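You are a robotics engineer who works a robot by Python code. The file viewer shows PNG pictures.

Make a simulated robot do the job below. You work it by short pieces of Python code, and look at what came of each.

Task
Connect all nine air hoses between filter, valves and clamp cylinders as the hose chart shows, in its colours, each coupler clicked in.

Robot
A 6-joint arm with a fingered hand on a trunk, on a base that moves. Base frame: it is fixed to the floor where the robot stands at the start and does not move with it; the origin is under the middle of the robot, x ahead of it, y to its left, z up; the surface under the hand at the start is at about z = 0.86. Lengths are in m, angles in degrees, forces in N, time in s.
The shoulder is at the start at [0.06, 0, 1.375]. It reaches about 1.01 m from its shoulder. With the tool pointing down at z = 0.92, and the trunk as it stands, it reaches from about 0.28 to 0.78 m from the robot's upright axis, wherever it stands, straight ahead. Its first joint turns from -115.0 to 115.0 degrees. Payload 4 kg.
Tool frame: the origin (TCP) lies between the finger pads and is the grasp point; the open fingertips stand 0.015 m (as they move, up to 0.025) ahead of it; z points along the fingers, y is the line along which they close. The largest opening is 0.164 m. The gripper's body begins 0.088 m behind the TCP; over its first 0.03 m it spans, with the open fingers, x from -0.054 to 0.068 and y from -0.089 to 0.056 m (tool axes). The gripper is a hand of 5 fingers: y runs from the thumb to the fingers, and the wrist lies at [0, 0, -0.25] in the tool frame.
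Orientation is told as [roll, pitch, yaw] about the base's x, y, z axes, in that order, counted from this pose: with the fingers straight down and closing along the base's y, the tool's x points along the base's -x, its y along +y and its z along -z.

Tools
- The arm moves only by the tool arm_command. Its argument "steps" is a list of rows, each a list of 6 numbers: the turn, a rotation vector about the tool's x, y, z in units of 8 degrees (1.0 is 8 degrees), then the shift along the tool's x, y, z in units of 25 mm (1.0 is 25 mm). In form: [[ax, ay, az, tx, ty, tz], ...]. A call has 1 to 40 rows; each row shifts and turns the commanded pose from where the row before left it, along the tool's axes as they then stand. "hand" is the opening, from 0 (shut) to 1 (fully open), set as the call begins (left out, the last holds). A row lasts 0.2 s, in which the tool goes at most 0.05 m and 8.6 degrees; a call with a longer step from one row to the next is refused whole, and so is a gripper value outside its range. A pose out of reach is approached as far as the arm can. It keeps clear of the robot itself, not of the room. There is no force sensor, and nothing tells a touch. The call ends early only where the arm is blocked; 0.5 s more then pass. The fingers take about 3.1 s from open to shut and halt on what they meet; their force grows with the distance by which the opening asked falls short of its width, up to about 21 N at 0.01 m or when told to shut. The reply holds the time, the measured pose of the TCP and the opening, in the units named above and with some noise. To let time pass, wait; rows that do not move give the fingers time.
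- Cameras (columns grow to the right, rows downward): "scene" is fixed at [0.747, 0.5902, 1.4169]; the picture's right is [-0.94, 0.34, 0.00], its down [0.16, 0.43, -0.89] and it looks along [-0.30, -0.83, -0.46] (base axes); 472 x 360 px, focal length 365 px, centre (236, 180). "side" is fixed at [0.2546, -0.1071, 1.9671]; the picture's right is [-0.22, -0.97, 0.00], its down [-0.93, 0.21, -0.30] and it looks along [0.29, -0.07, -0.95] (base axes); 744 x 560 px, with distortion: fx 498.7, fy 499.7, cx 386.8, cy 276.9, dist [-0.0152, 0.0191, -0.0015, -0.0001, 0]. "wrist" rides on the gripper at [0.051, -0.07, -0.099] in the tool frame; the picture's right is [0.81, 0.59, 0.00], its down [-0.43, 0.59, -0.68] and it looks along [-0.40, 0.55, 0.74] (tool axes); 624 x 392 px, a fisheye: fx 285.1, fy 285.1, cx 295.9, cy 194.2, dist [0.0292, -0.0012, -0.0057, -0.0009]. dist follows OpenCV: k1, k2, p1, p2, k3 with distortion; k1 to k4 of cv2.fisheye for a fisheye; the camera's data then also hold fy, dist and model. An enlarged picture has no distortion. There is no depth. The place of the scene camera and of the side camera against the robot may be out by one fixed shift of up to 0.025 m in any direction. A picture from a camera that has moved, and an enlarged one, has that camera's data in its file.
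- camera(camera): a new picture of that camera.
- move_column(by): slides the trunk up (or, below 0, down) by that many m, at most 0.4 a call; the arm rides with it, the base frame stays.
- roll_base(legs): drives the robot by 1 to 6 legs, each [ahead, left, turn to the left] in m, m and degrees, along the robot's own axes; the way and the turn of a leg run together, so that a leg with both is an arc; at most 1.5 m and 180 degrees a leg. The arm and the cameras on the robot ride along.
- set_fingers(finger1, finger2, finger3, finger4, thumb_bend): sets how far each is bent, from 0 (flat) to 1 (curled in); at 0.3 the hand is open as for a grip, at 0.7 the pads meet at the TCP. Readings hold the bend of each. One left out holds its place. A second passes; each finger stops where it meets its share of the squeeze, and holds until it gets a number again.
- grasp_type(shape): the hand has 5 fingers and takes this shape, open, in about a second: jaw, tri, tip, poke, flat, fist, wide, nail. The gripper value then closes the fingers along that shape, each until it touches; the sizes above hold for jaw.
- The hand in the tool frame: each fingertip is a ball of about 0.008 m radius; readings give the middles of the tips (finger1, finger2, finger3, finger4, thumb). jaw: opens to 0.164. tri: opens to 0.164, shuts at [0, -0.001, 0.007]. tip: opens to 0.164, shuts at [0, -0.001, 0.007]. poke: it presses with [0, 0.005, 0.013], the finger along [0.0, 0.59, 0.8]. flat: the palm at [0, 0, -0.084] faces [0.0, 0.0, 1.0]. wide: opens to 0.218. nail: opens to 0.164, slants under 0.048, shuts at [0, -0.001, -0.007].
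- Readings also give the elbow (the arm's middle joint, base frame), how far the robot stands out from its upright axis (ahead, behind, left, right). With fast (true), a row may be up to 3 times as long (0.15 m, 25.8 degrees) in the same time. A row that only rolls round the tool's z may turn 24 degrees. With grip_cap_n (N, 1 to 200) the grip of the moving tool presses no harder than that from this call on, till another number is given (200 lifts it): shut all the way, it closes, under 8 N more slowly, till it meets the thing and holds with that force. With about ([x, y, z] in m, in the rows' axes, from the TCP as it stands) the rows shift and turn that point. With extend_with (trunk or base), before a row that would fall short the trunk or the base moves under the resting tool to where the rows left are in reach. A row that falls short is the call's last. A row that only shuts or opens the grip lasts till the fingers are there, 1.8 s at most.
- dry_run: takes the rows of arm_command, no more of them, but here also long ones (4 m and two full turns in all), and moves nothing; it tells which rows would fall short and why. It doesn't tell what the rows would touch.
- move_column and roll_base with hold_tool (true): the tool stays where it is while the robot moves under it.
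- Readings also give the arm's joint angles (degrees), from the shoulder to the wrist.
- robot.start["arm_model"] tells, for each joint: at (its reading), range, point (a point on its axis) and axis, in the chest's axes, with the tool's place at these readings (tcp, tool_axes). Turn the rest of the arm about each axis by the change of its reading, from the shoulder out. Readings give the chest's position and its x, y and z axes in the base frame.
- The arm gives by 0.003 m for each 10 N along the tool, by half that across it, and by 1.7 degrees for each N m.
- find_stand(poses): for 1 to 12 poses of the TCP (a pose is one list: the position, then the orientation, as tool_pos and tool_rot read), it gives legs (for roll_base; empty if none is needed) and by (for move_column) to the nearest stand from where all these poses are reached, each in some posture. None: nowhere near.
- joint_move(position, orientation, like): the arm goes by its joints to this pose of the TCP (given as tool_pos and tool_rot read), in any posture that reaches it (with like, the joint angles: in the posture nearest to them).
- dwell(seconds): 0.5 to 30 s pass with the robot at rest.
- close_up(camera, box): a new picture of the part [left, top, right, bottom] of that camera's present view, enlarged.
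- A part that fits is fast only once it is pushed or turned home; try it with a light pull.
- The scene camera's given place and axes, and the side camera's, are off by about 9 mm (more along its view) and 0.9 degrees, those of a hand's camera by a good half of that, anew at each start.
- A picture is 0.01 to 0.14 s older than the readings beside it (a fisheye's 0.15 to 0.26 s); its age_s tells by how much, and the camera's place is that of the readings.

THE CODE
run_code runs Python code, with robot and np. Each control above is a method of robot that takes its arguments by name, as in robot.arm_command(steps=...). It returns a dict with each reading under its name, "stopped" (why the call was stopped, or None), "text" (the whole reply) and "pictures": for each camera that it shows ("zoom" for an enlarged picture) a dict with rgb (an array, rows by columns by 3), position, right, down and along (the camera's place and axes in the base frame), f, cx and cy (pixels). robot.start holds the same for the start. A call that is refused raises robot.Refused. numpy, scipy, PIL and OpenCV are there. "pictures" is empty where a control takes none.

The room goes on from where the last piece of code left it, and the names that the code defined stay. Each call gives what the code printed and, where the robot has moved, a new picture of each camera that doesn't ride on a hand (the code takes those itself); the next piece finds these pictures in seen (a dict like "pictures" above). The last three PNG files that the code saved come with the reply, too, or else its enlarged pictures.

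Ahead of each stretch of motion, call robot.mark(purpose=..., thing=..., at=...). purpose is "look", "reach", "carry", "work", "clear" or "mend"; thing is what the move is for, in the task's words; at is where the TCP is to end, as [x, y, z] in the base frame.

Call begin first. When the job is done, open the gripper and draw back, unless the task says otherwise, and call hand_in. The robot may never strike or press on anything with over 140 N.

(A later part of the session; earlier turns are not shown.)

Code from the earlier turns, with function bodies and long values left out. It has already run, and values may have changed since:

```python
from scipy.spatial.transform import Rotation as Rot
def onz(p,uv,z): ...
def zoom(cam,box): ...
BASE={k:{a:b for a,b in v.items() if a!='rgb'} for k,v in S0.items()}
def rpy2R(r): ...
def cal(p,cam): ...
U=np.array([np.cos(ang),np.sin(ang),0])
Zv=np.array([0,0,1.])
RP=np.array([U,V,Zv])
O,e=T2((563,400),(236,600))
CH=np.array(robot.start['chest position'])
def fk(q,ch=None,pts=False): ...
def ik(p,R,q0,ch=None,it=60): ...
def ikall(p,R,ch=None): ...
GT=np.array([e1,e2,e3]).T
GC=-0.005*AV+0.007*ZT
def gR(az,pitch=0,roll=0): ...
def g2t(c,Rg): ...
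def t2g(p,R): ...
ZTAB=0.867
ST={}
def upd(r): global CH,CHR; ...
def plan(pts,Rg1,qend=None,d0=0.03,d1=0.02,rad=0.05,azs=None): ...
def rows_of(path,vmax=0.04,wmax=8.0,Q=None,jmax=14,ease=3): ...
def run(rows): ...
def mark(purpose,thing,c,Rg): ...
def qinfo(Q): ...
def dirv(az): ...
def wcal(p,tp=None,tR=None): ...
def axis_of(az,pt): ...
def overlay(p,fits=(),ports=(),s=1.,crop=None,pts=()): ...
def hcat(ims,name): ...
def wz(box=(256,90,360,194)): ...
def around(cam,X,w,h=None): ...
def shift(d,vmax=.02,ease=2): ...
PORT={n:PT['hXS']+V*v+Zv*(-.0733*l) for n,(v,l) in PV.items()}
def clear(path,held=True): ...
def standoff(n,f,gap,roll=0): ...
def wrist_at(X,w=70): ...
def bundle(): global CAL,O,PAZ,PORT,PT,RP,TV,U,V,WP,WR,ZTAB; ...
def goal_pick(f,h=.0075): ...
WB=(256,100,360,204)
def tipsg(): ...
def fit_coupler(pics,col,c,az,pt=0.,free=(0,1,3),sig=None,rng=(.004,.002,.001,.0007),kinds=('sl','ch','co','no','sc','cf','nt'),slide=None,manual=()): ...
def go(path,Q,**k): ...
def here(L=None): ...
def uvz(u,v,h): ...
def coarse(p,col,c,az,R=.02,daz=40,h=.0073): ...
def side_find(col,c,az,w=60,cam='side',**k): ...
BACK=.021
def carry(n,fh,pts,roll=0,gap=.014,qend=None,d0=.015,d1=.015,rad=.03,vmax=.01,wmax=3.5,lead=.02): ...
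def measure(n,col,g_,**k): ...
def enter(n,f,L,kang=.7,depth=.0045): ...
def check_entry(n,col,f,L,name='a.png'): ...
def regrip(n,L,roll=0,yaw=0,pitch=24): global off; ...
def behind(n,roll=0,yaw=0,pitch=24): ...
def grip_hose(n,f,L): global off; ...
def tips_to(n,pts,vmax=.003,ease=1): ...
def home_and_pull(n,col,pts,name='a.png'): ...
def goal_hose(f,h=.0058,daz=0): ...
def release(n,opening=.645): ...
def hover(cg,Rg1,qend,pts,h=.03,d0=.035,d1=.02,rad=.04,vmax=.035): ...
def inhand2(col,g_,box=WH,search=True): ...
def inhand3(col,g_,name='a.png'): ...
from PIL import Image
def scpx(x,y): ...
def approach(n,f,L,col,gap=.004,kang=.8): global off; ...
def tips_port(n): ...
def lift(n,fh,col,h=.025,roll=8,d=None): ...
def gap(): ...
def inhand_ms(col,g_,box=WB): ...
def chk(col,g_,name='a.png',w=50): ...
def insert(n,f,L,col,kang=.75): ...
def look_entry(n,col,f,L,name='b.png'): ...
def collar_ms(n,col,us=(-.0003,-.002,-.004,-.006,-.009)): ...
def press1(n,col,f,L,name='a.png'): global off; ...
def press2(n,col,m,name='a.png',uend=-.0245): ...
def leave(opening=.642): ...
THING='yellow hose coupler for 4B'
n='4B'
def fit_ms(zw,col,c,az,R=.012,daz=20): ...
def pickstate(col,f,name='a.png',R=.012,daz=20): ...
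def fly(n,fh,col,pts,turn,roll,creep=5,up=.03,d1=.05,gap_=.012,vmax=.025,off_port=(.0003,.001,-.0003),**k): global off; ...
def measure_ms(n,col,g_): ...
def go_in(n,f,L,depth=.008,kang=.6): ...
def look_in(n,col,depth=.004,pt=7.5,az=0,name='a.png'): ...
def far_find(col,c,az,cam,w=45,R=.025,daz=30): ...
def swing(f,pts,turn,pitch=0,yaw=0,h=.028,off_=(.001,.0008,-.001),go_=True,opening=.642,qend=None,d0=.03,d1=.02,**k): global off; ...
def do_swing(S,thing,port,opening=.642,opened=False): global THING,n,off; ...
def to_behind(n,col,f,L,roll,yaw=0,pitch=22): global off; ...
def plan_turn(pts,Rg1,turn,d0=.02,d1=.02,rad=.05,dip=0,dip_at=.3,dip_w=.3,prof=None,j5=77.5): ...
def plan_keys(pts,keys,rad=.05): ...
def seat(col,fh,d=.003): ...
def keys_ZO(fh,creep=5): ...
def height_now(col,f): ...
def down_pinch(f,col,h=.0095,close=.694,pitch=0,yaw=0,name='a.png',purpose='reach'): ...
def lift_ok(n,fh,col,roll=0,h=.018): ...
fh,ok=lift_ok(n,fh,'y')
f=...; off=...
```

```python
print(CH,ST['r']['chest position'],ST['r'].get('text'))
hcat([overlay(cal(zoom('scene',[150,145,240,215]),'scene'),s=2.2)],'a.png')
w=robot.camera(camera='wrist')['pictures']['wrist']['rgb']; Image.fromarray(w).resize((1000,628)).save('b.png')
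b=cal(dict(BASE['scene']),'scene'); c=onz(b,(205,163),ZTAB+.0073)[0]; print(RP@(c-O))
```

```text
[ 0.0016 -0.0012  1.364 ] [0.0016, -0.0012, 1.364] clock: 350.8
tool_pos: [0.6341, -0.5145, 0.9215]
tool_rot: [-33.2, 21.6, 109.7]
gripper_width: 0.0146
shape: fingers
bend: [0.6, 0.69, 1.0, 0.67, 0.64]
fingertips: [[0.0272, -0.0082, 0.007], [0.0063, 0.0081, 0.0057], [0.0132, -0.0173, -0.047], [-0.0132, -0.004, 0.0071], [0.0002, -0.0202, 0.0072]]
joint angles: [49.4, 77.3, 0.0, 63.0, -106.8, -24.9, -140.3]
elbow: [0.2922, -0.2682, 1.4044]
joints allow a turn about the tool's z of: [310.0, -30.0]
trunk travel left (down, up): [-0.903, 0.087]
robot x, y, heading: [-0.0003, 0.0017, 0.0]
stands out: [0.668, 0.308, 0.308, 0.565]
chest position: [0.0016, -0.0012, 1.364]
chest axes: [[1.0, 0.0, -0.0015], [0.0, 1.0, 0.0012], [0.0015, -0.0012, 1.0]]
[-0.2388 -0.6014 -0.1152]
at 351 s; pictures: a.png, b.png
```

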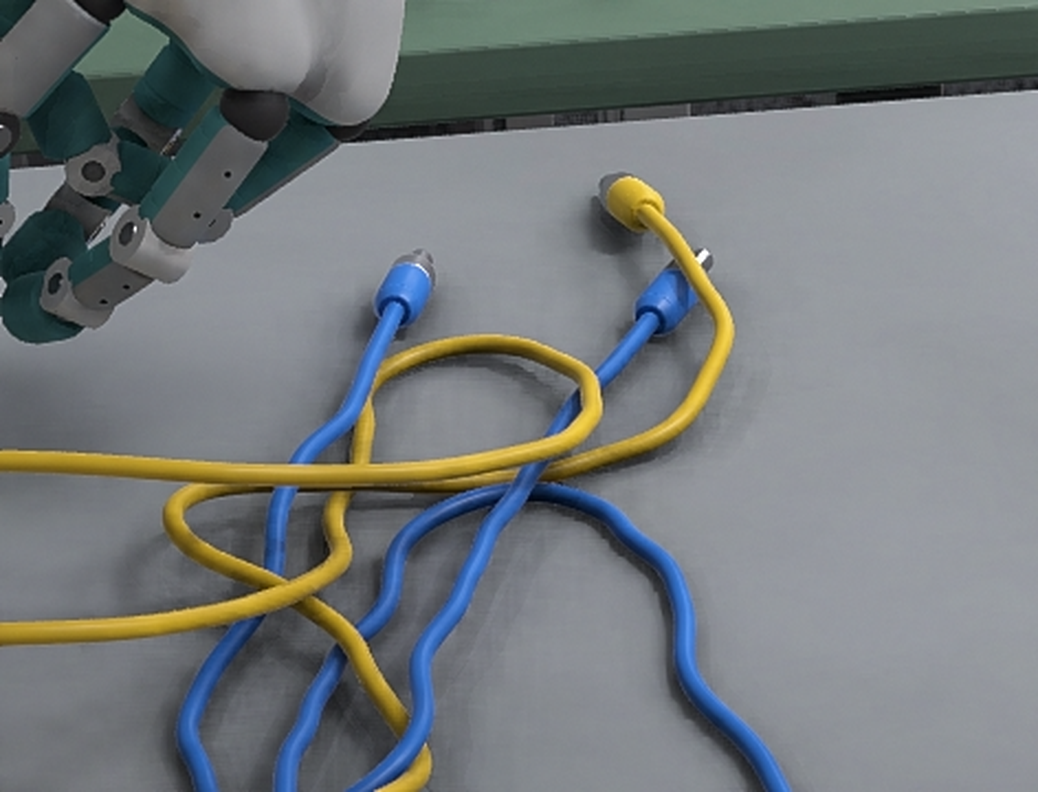

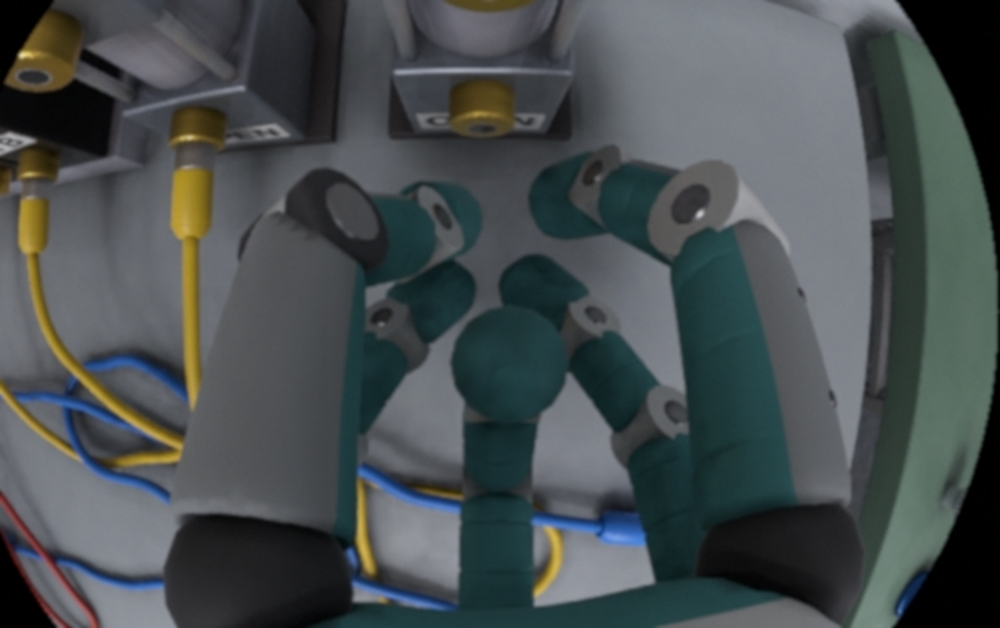

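```python
cg=uvz(-.235,-.585,.015)
for dz in (0.01,-.1,-.2,-.3):
    ch=CH+Zv*dz; print('trunk',dz)
    print('   pick',ikall(*g2t(cg,gR(-80)),ch))
    for ro in (0,-10,-18):
        print('   ',ro,[tuple(int(v) for v in ikall(*g2t(PORT['ZO']-U*.03,gR(PAZ,0,ro)@gR(0,p_)),ch)[1][0][1:]) for p_ in (0,-10,22)], 'ZS',[tuple(int(v) for v in ikall(*g2t(PORT['ZS']-U*.03,gR(PAZ,0,ro)@gR(0,p_)),ch)[1][0][1:]) for p_ in (-10,22)])
```

```text
trunk 0.01
   pick [(array([  49.,   76.,   84., -135.,   32.,  -54.]), True), (array([ 49.,  76.,  84.,  45., -32., 126.]), True)]
    0 [(82, 60, -85, -29, -162), (82, 56, -115, -25, -131), (91, 58, -58, -50, 171)] ZS [(71, 64, -118, -26, -127), (79, 71, -57, -50, 171)]
    -10 [(80, 66, -64, -24, 172), (79, 63, -96, -15, -154), (90, 61, -51, -50, 157)] ZS [(69, 71, -105, -15, -145), (78, 74, -51, -50, 157)]
    -18 [(79, 69, -44, -23, 148), (78, 67, -57, -10, 163), (90, 63, -45, -50, 145)] ZS [(67, 75, -70, -9, 177), (77, 75, -45, -50, 145)]
trunk -0.1
   pick [(array([  49.,   60.,   96., -130.,   30.,  -61.]), True), (array([ 49.,  60.,  96.,  50., -30., 119.]), True)]
    0 [(67, 73, -90, -29, -155), (67, 67, -121, -26, -124), (74, 75, -58, -50, 172)] ZS [(58, 71, -128, -29, -116), (63, 83, -60, -48, 175)]
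    -10 [(65, 78, -72, -23, -179), (64, 74, -111, -15, -139), (73, 78, -51, -49, 157)] ZS [(55, 77, -125, -18, -124), (62, 85, -53, -47, 161)]
    -18 [(64, 81, -50, -21, 155), (63, 78, -82, -8, -171), (72, 80, -46, -49, 146)] ZS [(54, 81, -114, -9, -138), (62, 87, -48, -47, 149)]
trunk -0.2
   pick [(array([  49.,   47.,  103., -119.,   25.,  -73.]), True), (array([ 49.,  47., 103.,  61., -25., 107.]), True)]
    0 [(55, 79, -101, -29, -143), (56, 72, -131, -30, -113), (60, 84, -61, -48, 177)] ZS [(49, 72, -138, -35, -105), (51, 88, -66, -45, -177)]
    -10 [(53, 84, -87, -22, -163), (53, 78, -130, -19, -119), (59, 87, -55, -46, 162)] ZS [(46, 79, -141, -24, -107), (50, 91, -59, -43, 169)]
    -18 [(52, 87, -66, -17, 172), (51, 82, -125, -10, -128), (59, 89, -49, -46, 150)] ZS [(44, 83, -146, -15, -106), (49, 93, -53, -43, 156)]
trunk -0.3
   pick [(array([ 49.,  34., 105., -98.,  22., -96.]), True), (array([ 49.,  34., 105.,  82., -22.,  84.]), True)]
    0 [(45, 80, -115, -32, -127), (47, 72, -140, -36, -102), (48, 89, -68, -44, -174)] ZS [(42, 69, -146, -43, -95), (40, 90, -75, -42, -164)]
    -10 [(43, 85, -108, -23, -140), (44, 78, -145, -26, -103), (47, 92, -61, -42, 171)] ZS [(39, 76, -152, -32, -95), (39, 92, -68, -39, -179)]
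    -18 [(41, 89, -96, -16, -157), (42, 83, -151, -17, -101), (46, 93, -55, -42, 159)] ZS [(36, 80, -160, -24, -92), (38, 94, -62, -38, 168)]
at 351 s; pictures: none, as the robot has not moved
```

```python
def R2rpy(R):
    R0=rpy2R([0,0,0]); return [float(v) for v in Rot.from_matrix(R@R0.T).as_euler('xyz',degrees=True)]
print(R2rpy(ST['R']),ST['r']['tool_rot'])
chov=uvz(-.235,-.575,.115); Rgh=gR(-80); p1,R1=g2t(chov,Rgh); print(ikall(p1,R1))
cc,Rg=t2g(ST['cp'],ST['cR']); path,Q=plan([cc-U*.06+Zv*.04,uvz(-.19,-.52,.135)],Rg@gR(6,-6),d0=.03,d1=0,rad=.05); qinfo(Q); clear(path,False)
```

```text
[-33.2, 21.60000000000002, 109.70000000000002] [-33.2, 21.6, 109.7]
[(array([  49.,   60.,   97., -130.,   30.,  -60.]), True), (array([ 49.,  60.,  97.,  50., -30., 120.]), True)]
q min [  50.   59.   63. -121.  -33. -149.] max [  61.   77.   84. -102.  -25. -140.] end [  61.   59.   84. -121.  -33. -143.] ok True
max u (mm) [ -16.  -29.  -43.  -57.  -71.  -84.  -97. -110. -123. -136. -149.] worst -16
min h (mm) [ 44.  53.  62.  71.  80.  88.  96. 103. 111. 118. 125.] worst 44
nose pitch [-9, -9, -9, -10, -10, -11, -12, -13, -14, -14, -15]
at 351 s; pictures: none, as the robot has not moved
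```

```python
qa=Q[-1]; qb=np.array([49,60,97,50,-30,120.]); qb,_=ik(p1,R1,qb)
pp=[fk(qa+(qb-qa)*t,None,True)[:2] for t in np.linspace(0,1,41)]; clear(pp,False)
print(np.round([RP@(p-O) for p,R in pp[::5]],3))
```

```text
max u (mm) [-149. -117. -100.  -88.  -89.  -84.  -93. -102. -127. -150. -190.] worst -84
min h (mm) [125. 130. 139. 143. 142. 147. 139. 140. 127. 117. 105.] worst 105
nose pitch [-15, -13, -23, -41, -63, -73, -55, -31, -12, -1, 0]
[[-0.19  -0.52   0.021]
 [-0.15  -0.514  0.037]
 [-0.123 -0.521  0.052]
 [-0.109 -0.536  0.063]
 [-0.111 -0.556  0.066]
 [-0.127 -0.575  0.061]
 [-0.155 -0.586  0.047]
 [-0.193 -0.587  0.026]
 [-0.236 -0.573  0.001]]
at 351 s; pictures: none, as the robot has not moved
```

```python
def jmove(c,Rg,like):
    p,R=g2t(c,Rg); like7=[float(v) for v in np.r_[like[:2],0,like[2:]]]
    r=upd(robot.joint_move(position=[float(v) for v in p],orientation=R2rpy(R),like=like7)); ST['cp']=p.copy(); ST['cR']=R.copy()
    print('t',r['clock'],r['stopped'],'err',np.round((ST['p']-p)*1000,1),np.round(np.degrees(Rot.from_matrix(ST['R']@R.T).as_rotvec()),2),ST['q'],CH); return r
mark('mend',THING,uvz(-.235,-.585,.012),Rgh); upd(robot.set_fingers(finger2=.64,finger4=.64))
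go(path,Q,vmax=.035,wmax=8); jmove(chov,Rgh,qb); off[:]=[.0005,0,-.0005]
w=robot.camera(camera='wrist')['pictures']['wrist']['rgb']; Image.fromarray(w).resize((1248,784)).save('b.png')
hcat([overlay(wrist_at(uvz(-.232,-.59,.01),120),s=1)],'a.png')
```

```text
t 353.6 pinch [ 0.4909 -0.5258  0.9954] err(mm,g-frame) [ 1.7  1.1 -0.2] rot [ 0.11 -0.55  0.08] q [  60.6   58.9   84.2 -119.6  -32.9 -143.9]
t 360.8 None err [-0.6  0.9 -0.6] [ 0.07 -0.19 -0.2 ] [ 48.6  59.5  97.7  49.9 -30.4 120.8] [ 0.0021 -0.0018  1.3648]
at 361 s; pictures: scene, side, b.png, a.png
```

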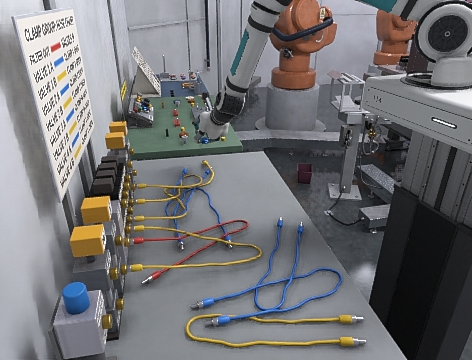

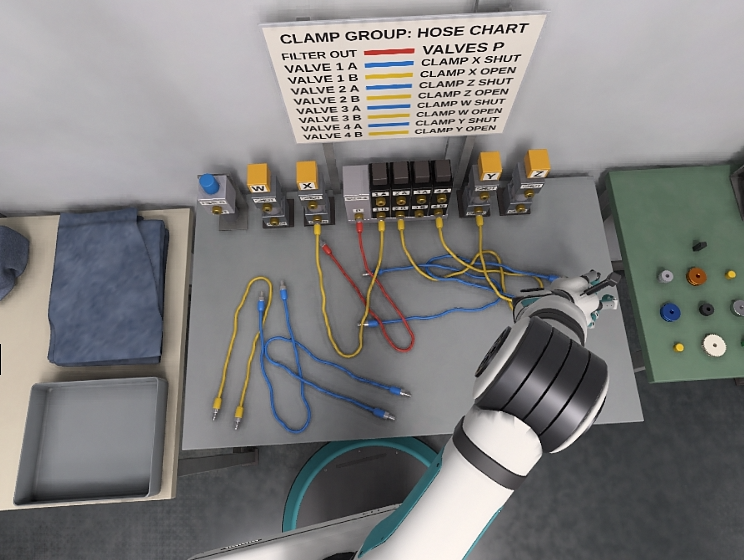

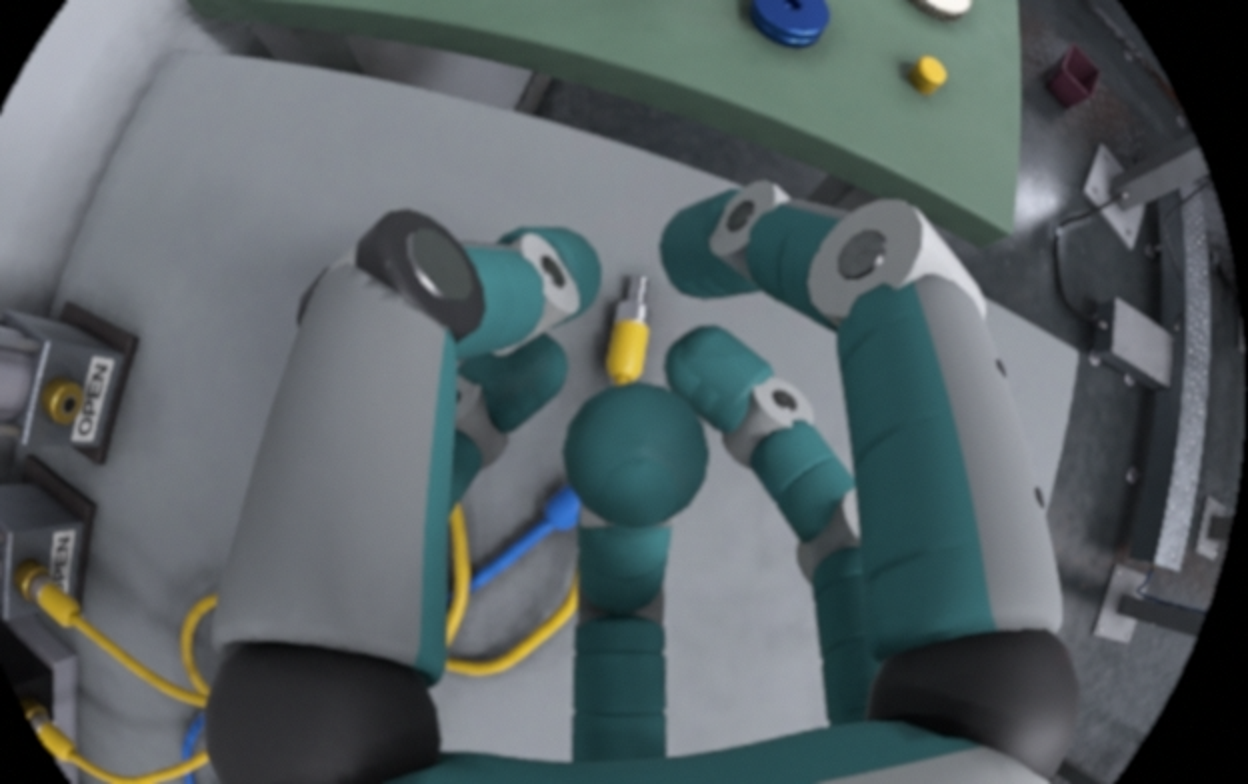

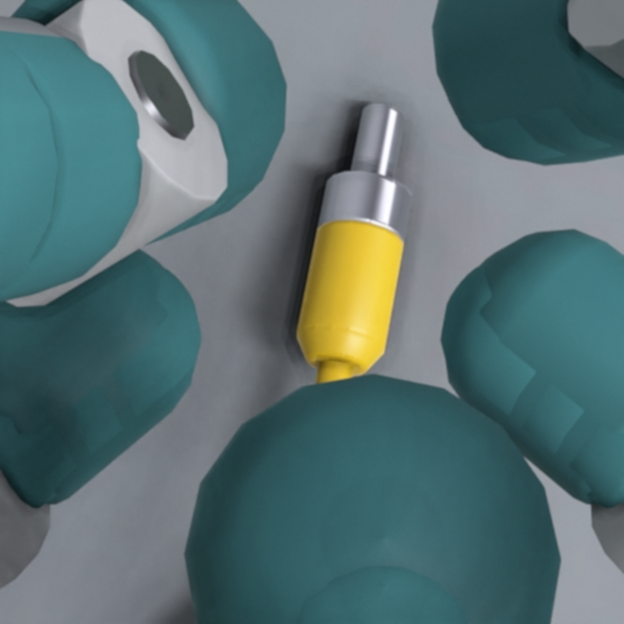

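```python
def fit2(col,c,az,pts=(0,-7,-14,-20),cam='scene',w=110,name='a.png',R=.015):
    z=wrist_at(np.array(c)-dirv(az)*.01,w); zw=wcal(z,ST['cp']+off,ST['cR']); sc=around(cam,np.array(c)-dirv(az)*.01,40)
    c0,az0,s=coarse(zw,col,np.array(c),az,R,25,.0085); best=None
    for p_ in pts:
        for dx in (0,-.003,.003):
            try: f=fit_coupler([zw,sc],col,c0+dirv(az0)*dx,az0,p_,free=(0,1,2,3,4),sig=(.003,.003,.002,5,4),slide=.003)
            except Exception: continue
            s=sum(f['n'])*f['inl']
            if best is None or s>best[0]: best=(s,f)
    f=best[1]; ax=axis_of(f['az'],f['pt']); print(col,'collar uv',np.round((RP@(f['c']-O))[:2],4),'h %.1f az %.1f pt %.1f'%((f['c'][2]-ZTAB)*1000,f['az'],f['pt']),'pinch h %.1f'%((f['c']-ax*BACK)[2]*1000-ZTAB*1000),f['n'],np.round(f['sd'],2))
    hcat([overlay(zw,[f],s=.75),overlay(sc,[f],s=1.3)],name); return f
f=fit2('y',uvz(-.235,-.6,.008),-90)
```

```text
y collar uv [-0.2344 -0.6141] h 7.4 az -91.4 pt -12.3 pinch h 11.9 [57, 19] [0.04 0.07 0.17 0.13 0.48 0.9 ]
at 361 s; pictures: a.png
```

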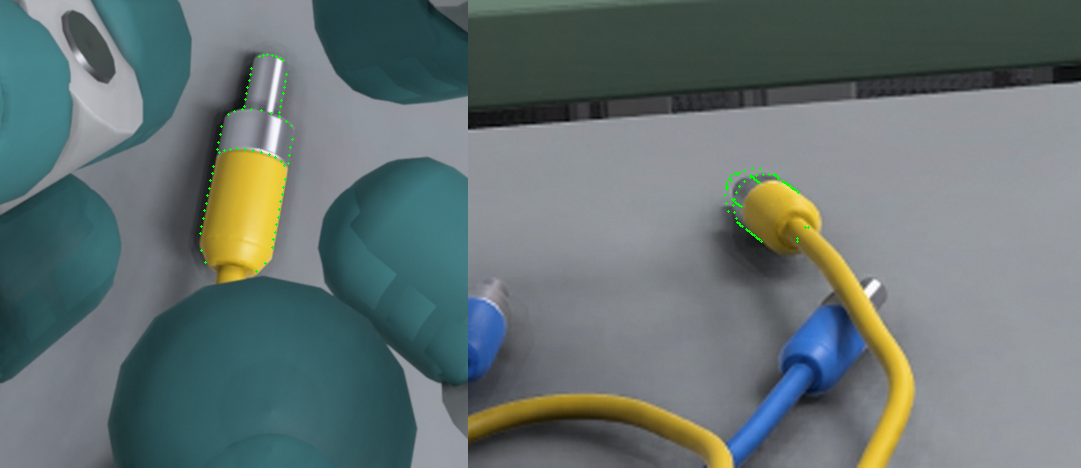

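```python
def goal_tilt(f,under=.0012,rel=4):
    ax=axis_of(f['az'],f['pt']); c=f['c']-ax*BACK-Zv*under; c[2]=max(c[2],ZTAB+.0095); return c,gR(f['az'],min(0,f['pt']+rel))
def refit_tilt(col,f,name='a.png'):
    z=wrist_at(np.array(f['c'])-dirv(f['az'])*.010,110); zw=wcal(z,ST['cp']+off,ST['cR']); best=None
    for dx in (0,-.003,.003):
        g=fit_coupler([zw],col,f['c']+dirv(f['az'])*dx,f['az'],f['pt'],free=(0,1,2,3,4),sig=(.004,.004,.002,5,2))
        if best is None or g['n'][0]>best['n'][0]: best=g
    g=best; cc,Rg=t2g(ST['cp']+off,ST['cR']); print('h %.1f az %.1f pt %.1f'%((g['c'][2]-ZTAB)*1000,g['az'],g['pt']),g['n'],'goal in hand',np.round(Rg.T@(goal_tilt(g)[0]-cc)*1000,1),'read dz %.1f'%((ST['p']-ST['cp']-off)[2]*1000))
    hcat([overlay(zw,[g],s=.75),overlay(around('scene',cc,50),s=1.2)],name); return g
cg,Rg1=goal_tilt(f); mark('mend',THING,cg,Rg1)
path,Q=plan([cg-off+Zv*.06,cg-off+Zv*.022],Rg1,d0=0,d1=.02,rad=.03); qinfo(Q); go(path,Q,vmax=.02,wmax=6); tipsg()
f=refit_tilt('y',f)
```

```text
q min [ 49.  60.  80.  50. -30.  97.] max [ 49.  72.  98.  83. -26. 121.] end [ 49.  72.  80.  82. -26.  98.] ok True
t 363.2 pinch [ 0.4307 -0.5921  0.8943] err(mm,g-frame) [0.3 0.8 0.1] rot [-0.1   0.03  0.15] q [ 49.1  72.   80.3  82.  -25.7  97.7]
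  f2 [ -1.6 -20.2  -1.3] f4 [-0.6 18.9 -0.9] [0.6, 0.64, 1.0, 0.64, 0.64]
h 8.5 az -91.2 pt -12.0 [51] goal in hand [  1.8   0.3 -21. ] read dz 0.6
at 363 s; pictures: scene, side, a.png
```

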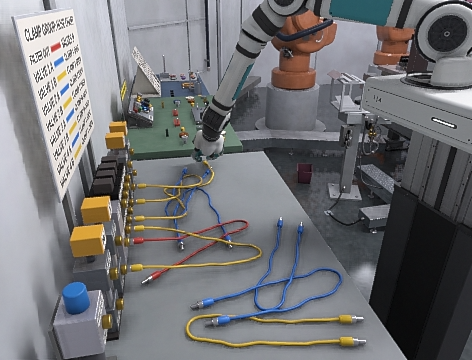

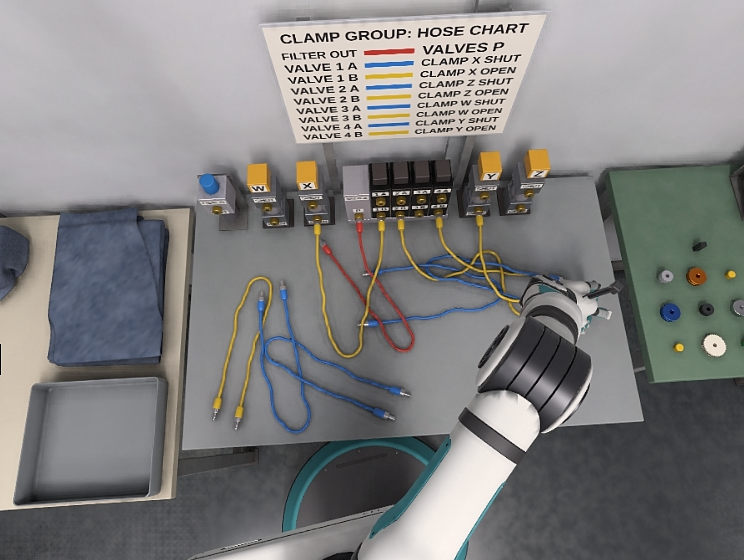

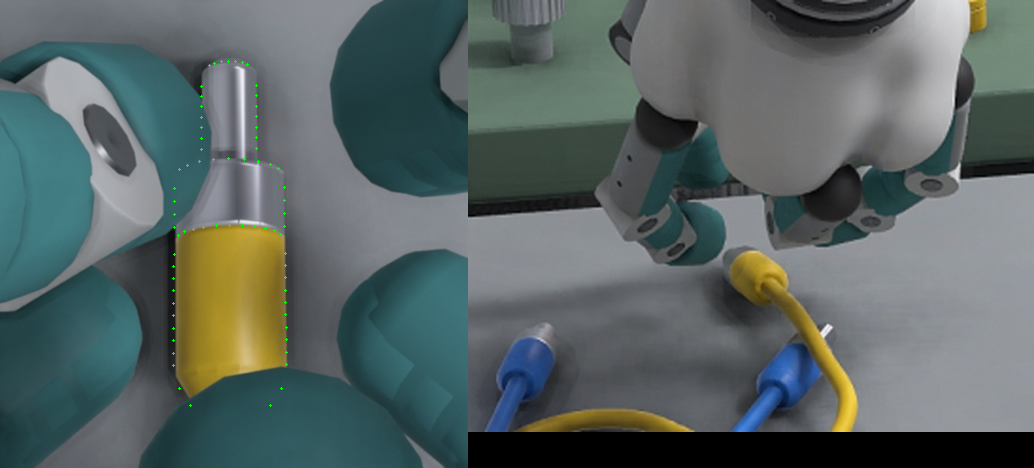

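```python
cg,Rg1=goal_tilt(f,under=.0015); path,Q=plan([cg-off+Zv*.01,cg-off],Rg1,d0=0,d1=.009,rad=.004); go(path,Q,vmax=.007,wmax=4); tipsg()
upd(robot.set_fingers(finger2=.694,finger4=.694))
fh=chk('y',dict(c=np.array([.023,0,0]),az=0,pt=-4))
P28=[uvz(-.185,-.565,.062),uvz(-.115,-.50,.06)]
DRY=True; fly(n,fh,'y',P28,+1,-20,up=.025,d1=.04); DRY=False
```

```text
t 364.7 pinch [ 0.4298 -0.5896  0.8733] err(mm,g-frame) [-0.9 -0.4  0.3] rot [ 0.06 -0.09 -0.05] q [ 48.9  75.   78.4  78.8 -26.2 101.3]
  f2 [ -1.6 -20.2  -1.3] f4 [-0.6 18.9 -0.9] [0.6, 0.64, 1.0, 0.64, 0.64]
in hand: collar [25.   0.2 -1. ] yaw -2.1 pitch -1.7 [39] 0.98 | tips 22.8 behind collar, 0.1 above axis, gap 26.3
  f2 [  2.5 -12.7  -0.5] f4 [ 1.9 13.5  0.1] [0.6, 0.66, 1.0, 0.66, 0.64]
turn 83 length 0.24 dip 0.0
q min [ 46.  67.  75. -44. -26. 101.] max [ 50.  75.  89.  79. -19. 144.] end [ 46.  75.  75. -44. -21. 144.] ok True
max u (mm) [-181. -180. -163. -143. -126. -109.  -96.  -80.  -59.  -36.  -12.] worst -12
min h (mm) [ 2. 23. 37. 44. 47. 47. 45. 43. 39. 34. 32.] worst 2
nose pitch [-8, -8, -7, -7, -6, -6, -5, -4, -4, -4, -4]
16
at 366 s; pictures: scene, side, a.png
```

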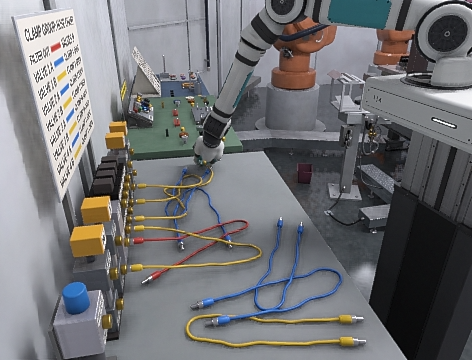

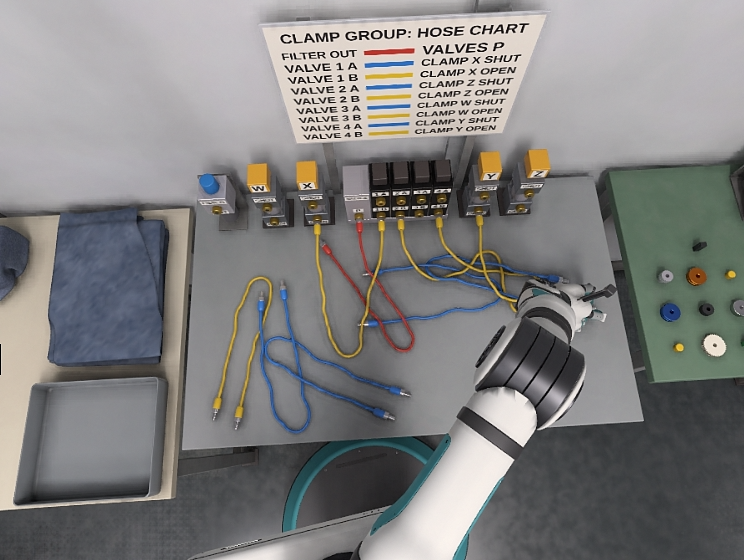

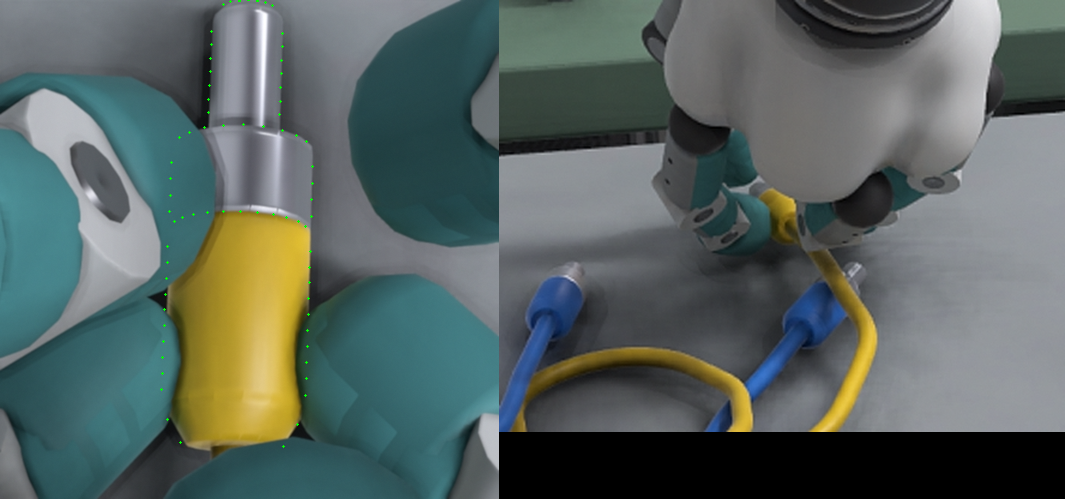

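```python
fh,ok=lift_ok(n,fh,'y',roll=-20)
if ok: f,L=fly(n,fh,'y',P28,+1,-20,up=.01,d1=.04,off_port=(.001,.0005,-.0003),vmax=.02)
```

```text
t 367.5 pinch [ 0.4296 -0.5907  0.8899] err(mm,g-frame) [ 0.3 -0.6 -0.9] rot [ 0.05 -0.09  0.05] q [ 48.9  72.4  80.4  79.7 -26.1 100.2]
in hand: collar [ 27.2  -0.1 -10.6] yaw 0.0 pitch 4.4 [37] 0.95 | tips 24.7 behind collar, 11.7 above axis, gap 27.2
  f2 [  1.8 -14.   -0.8] f4 [ 1.6 13.3 -0.8] [0.6, 0.66, 1.0, 0.66, 0.64]
at 367 s; pictures: scene, side, b.png
```

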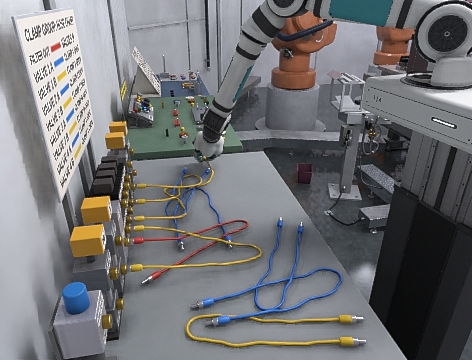

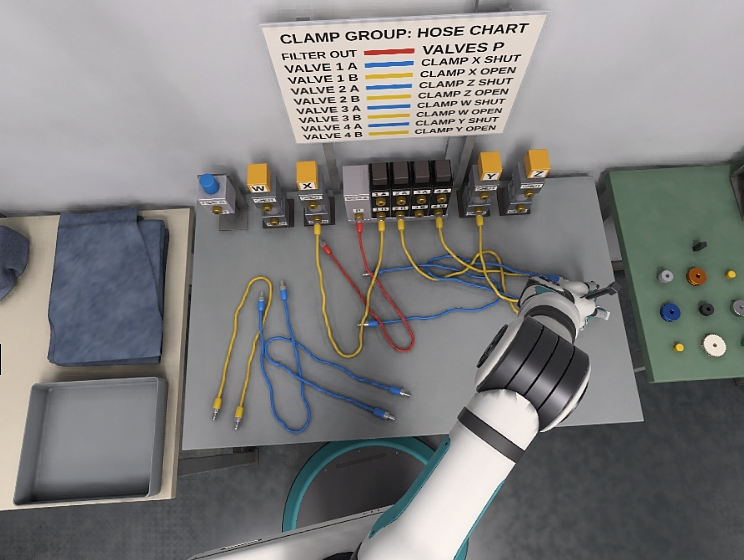

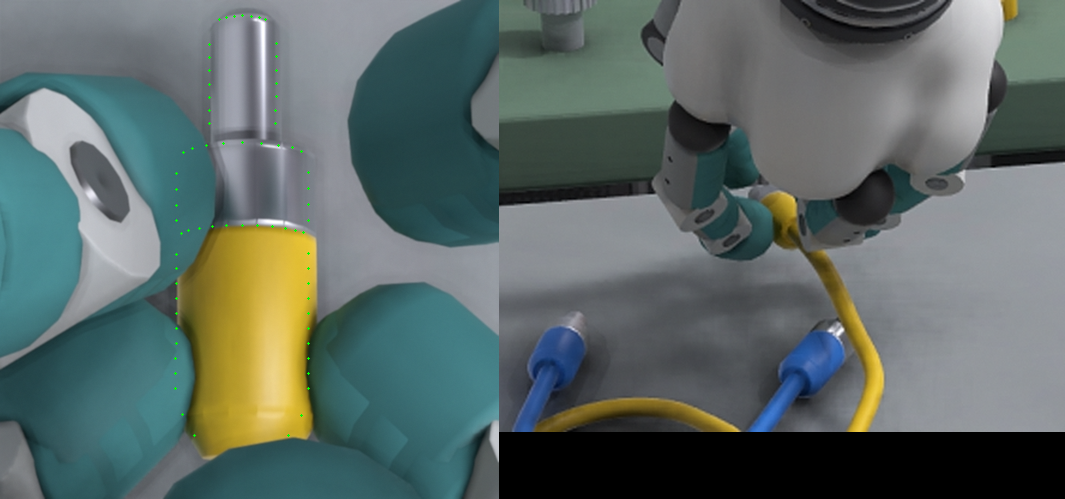

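```python
fh=dict(c=np.array([.0248,-.0003,-.002]),az=-1.,pt=0.)
f,L=fly(n,fh,'y',P28,+1,-20,up=.01,d1=.04,off_port=(.001,.0005,-.0003),vmax=.02)
```

```text
turn 81 length 0.23 dip 0.0
q min [ 46.  67.  76. -40. -26.  98.] max [ 49.  74.  88.  80. -19. 142.] end [ 46.  74.  76. -40. -19. 142.] ok True
t 371.2 pinch [ 0.6319 -0.5086  0.9109] err(mm,g-frame) [ 0.3  1.2 -0.3] rot [-0.15  0.05 -0.28] q [ 45.4  74.   75.9 -38.4 -19.2 141.1]
  f2 [  1.8 -14.   -0.8] f4 [ 0.9 12.  -1.5] [0.6, 0.66, 1.0, 0.66, 0.64]
gap 26.0
scene tie [0.5 0.  0.2] 21 -0.0
cam shift [-1.5 -1.  -0.3] slide 2.4 | tip u,v,z [-14.   -0.   -2.4] yaw 1.9 pitch -2.4 sd [0.07 0.07 0.07 0.34 0.29 1.  ] [40, 19] 0.98 | in hand [24.4  0.6 -1.8] 1.6 3.4
at 371 s; pictures: scene, side, a.png
```

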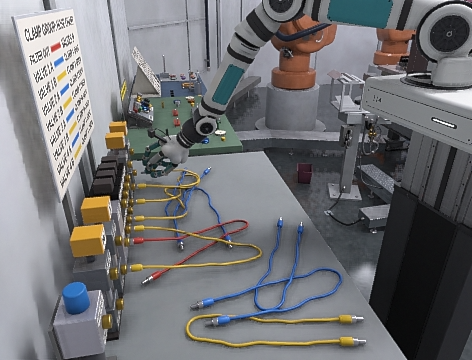

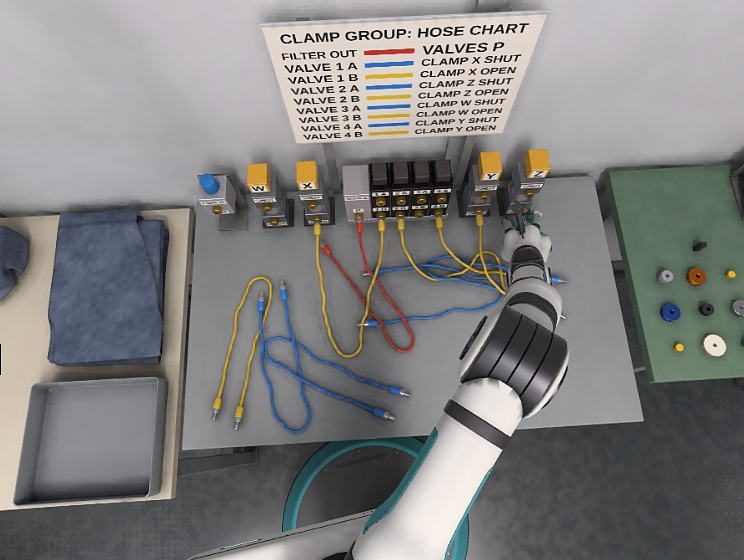

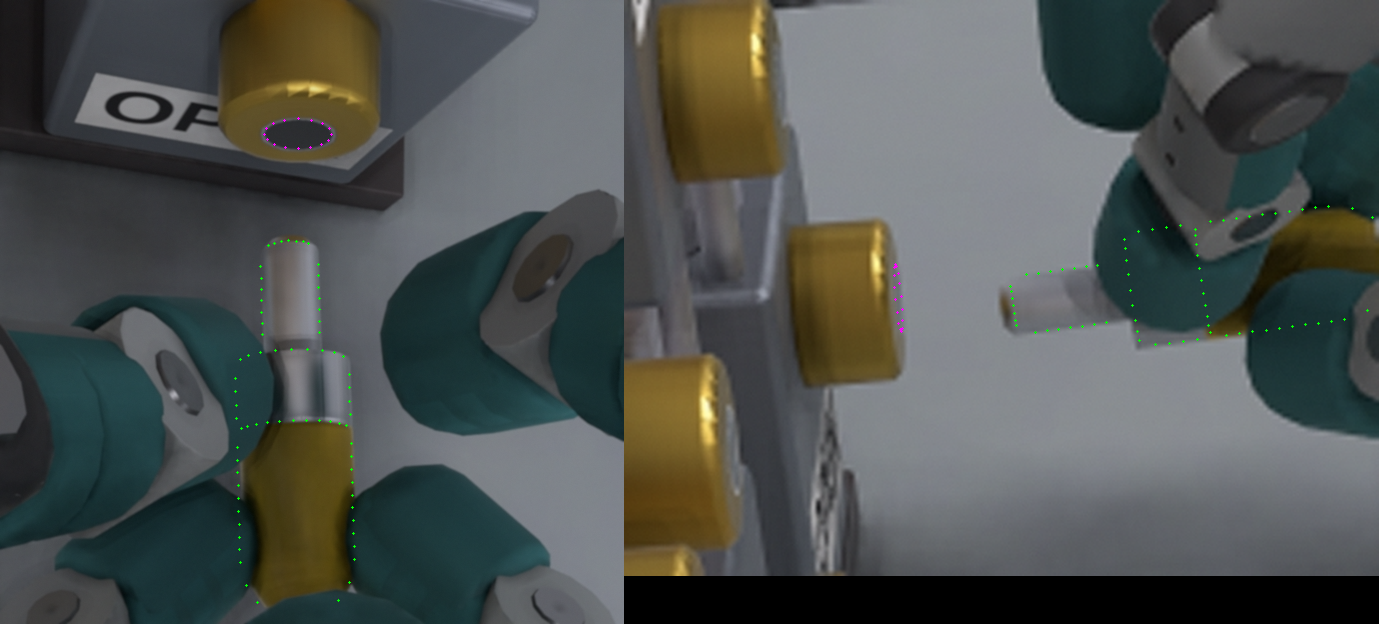

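```python
f,L,good=insert(n,f,L,'y',kang=.7)
```

```text
t 372.4 pinch [ 0.6417 -0.5102  0.9126] err(mm,g-frame) [ 0.2  0.1 -0.3] rot [-0.06  0.1  -0.11] q [ 44.7  74.9  74.8 -34.3 -19.8 139.1]
  f2 [  1.8 -14.   -0.8] f4 [ 0.9 12.  -1.5] [0.6, 0.66, 1.0, 0.66, 0.64]
scene tie [0.5 0.  0.2] 21 0.01
cam shift [-0.1  0.6 -0.3] slide 2.4 | tip u,v,z [-4.   0.4 -0.8] yaw 0.7 pitch -0.8 sd [0.07 0.07 0.08 0.35 0.34 0.85] [42, 15] 1.0 | in hand [24.5  0.6 -2.3] 1.7 3.4
t 374.2 pinch [ 0.6507 -0.5121  0.9125] err(mm,g-frame) [-2.5 -0.  -1. ] rot [0.04 0.07 0.24] q [ 44.2  75.9  72.5 -35.  -18.8 140.5]
  f2 [  1.  -12.4  -2.5] f4 [ 0.2 11.5 -2.6] [0.6, 0.65, 1.0, 0.66, 0.64]
entry: collar u -11.1 [11]
at 374 s; pictures: scene, side, a.png, b.png
```

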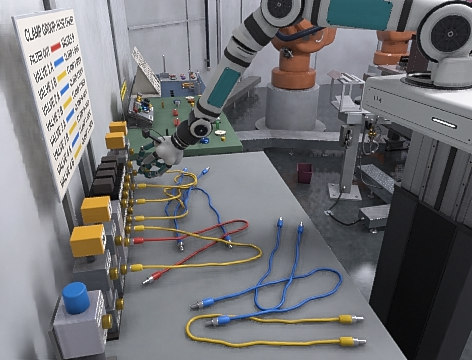

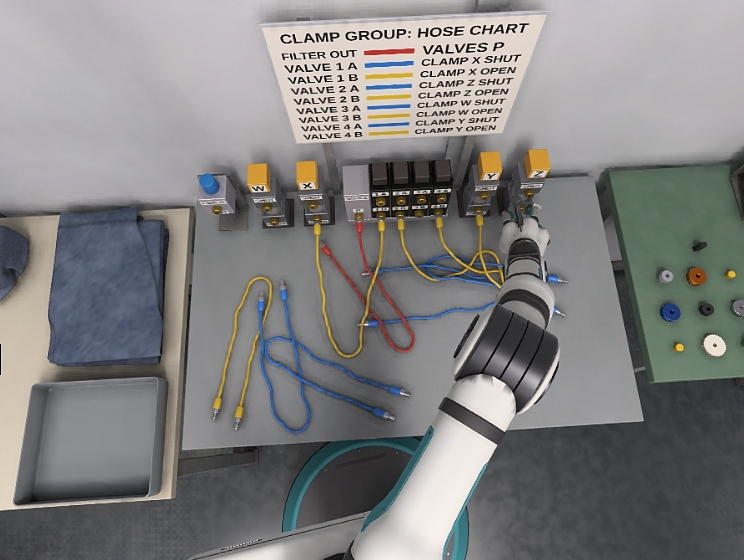

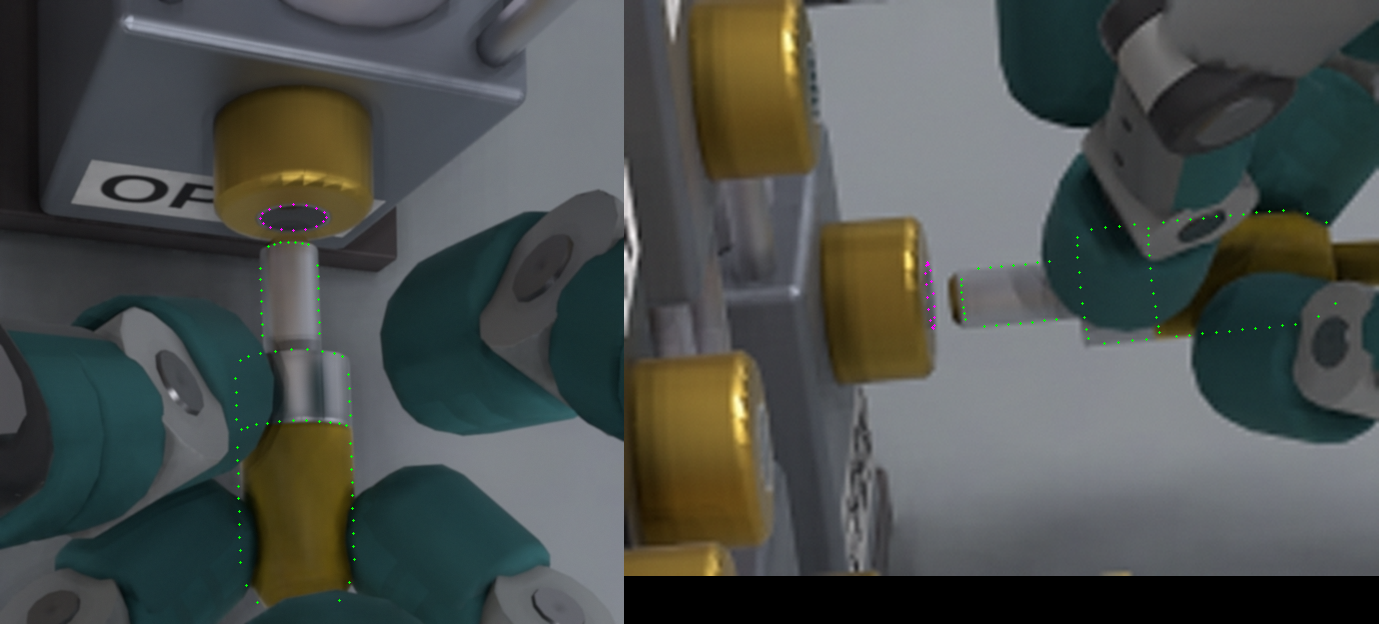

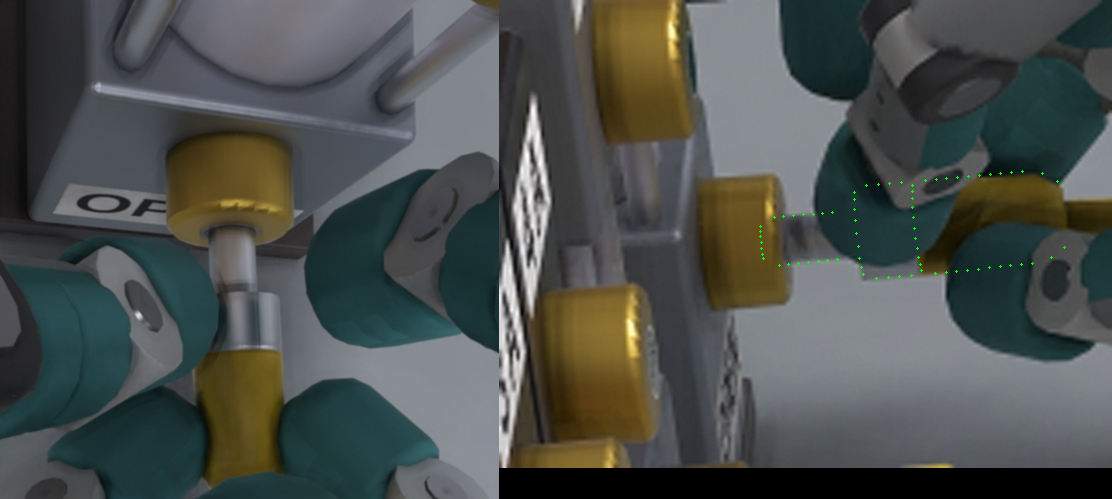

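```python
f,L=to_behind(n,'y',f,L,roll=-7)
if f['good']: m,u,g=press1(n,'y',f,L)
```

```text
q min [ 44.  76.  66. -53. -52. 140.] max [ 54.  88.  74. -34. -19. 158.] end [ 54.  88.  66. -53. -52. 158.] ok True
t 378.5 pinch [ 0.6313 -0.5092  0.9025] err(mm,g-frame) [0.1 0.6 0.2] rot [-0.01  0.05  0.01] q [ 53.7  87.4  66.5 -52.1 -52.1 158.1]
   tips mid (reading) [-53.5   0.4  -7.7] f2 [-53.8 -20.2  -5.4] f4 [-53.2  21.1 -10.1]
cam shift [ 0.4 -0.2  0.4] collar [-10.8  -1.2  -1.3] rear [-42.8  -4.4  -5.2] yaw 5.7 pitch 7.0 [36, 28] 1.0 miss 0.2
correction [ 1.2 -5.2  0.2]
t 381.6 pinch [ 0.6311 -0.5153  0.9017] err(mm,g-frame) [-0.5 -0.1 -0.6] rot [-0.25  0.21 -0.23] q [ 54.   87.9  65.3 -52.8 -51.6 159. ]
   tips mid (reading) [-51.1  -6.   -5.8] f2 [-50.6 -16.1  -5. ] f4 [-51.7   4.1  -6.7]
t 385.0 pinch [ 0.6436 -0.5109  0.9082] err(mm,g-frame) [-9.8  1.4  1.8] rot [ 0.12  0.71 -0.33] q [ 52.6  87.3  64.7 -52.3 -49.9 159.9]
  f2 [  2.7 -11.9   1.7] f4 [1.4 7.2 1.6] [0.6, 0.68, 1.0, 0.7, 0.64]
   tips mid (reading) [-39.1  -1.4   2. ] f2 [-38.6 -10.9   3.4] f4 [-39.6   8.    0.6]
   collar u -4.1 pitch -3.1 [26] give [-9.8  1.2 -2. ]
at 386 s; pictures: scene, side, b.png, a.png
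```

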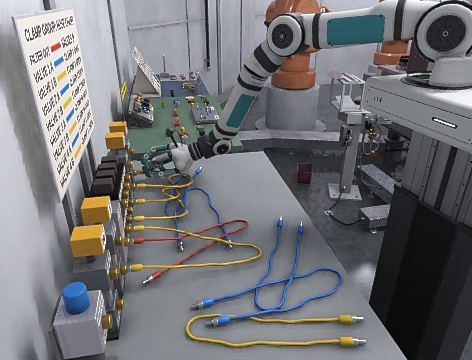

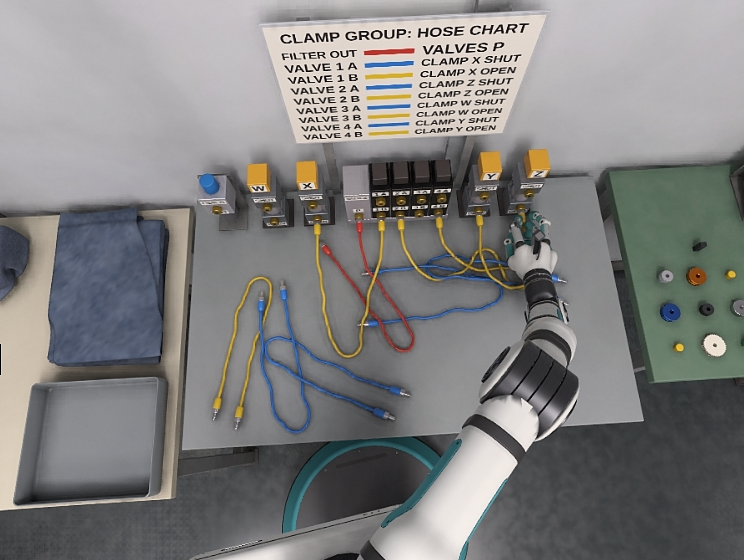

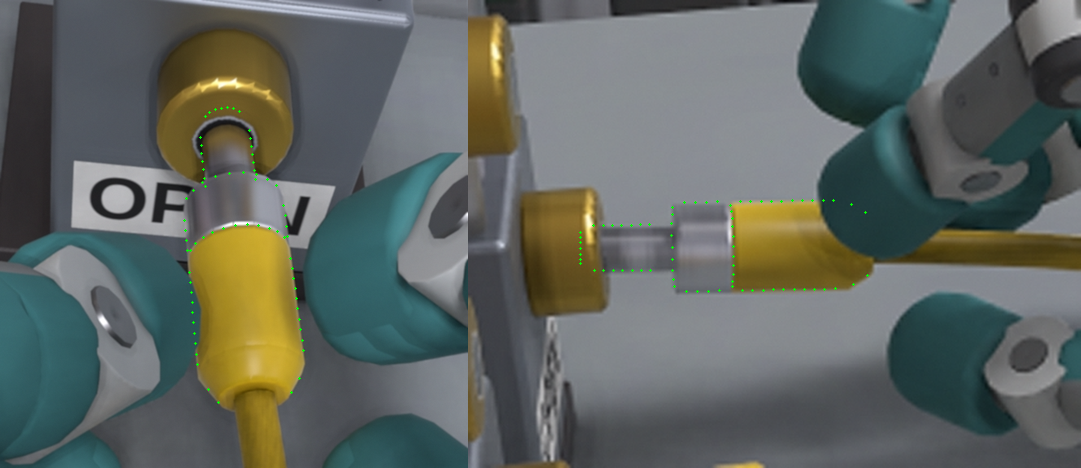

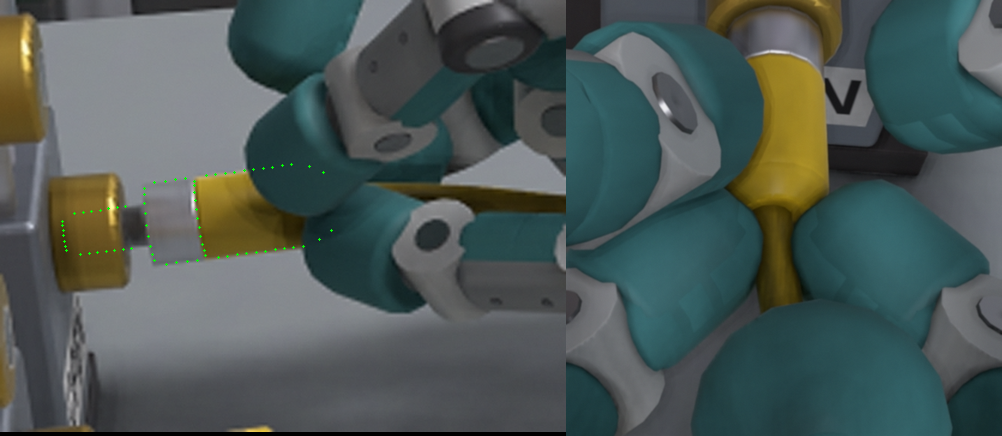

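```python
tips_to(n,[(-.0295,0,.0003),(-.026,0,.0003)],vmax=.0018); m=tips_port(n)
u,g,i0=collar_ms(n,'y'); hcat([i0,overlay(wrist_at(PORT[n]-U*.025,120),s=.7)],'a.png')
```

```text
t 386.8 pinch [ 0.6532 -0.5098  0.9091] err(mm,g-frame) [-3.9  3.5  2.4] rot [ 0.08  0.08 -0.02] q [ 52.1  88.1  63.  -52.5 -49.6 160.7]
  f2 [  6.6 -16.5   2.7] f4 [2.6 5.8 4.7] [0.6, 0.64, 1.0, 0.71, 0.64]
   tips mid (reading) [-28.2  -1.4   6. ] f2 [-25.9 -12.5   7.2] f4 [-30.4   9.8   4.9]
   collar u 0.1 pitch 0.3 [22] give [-4.5  3.5  0.4]
at 387 s; pictures: scene, side, a.png
```

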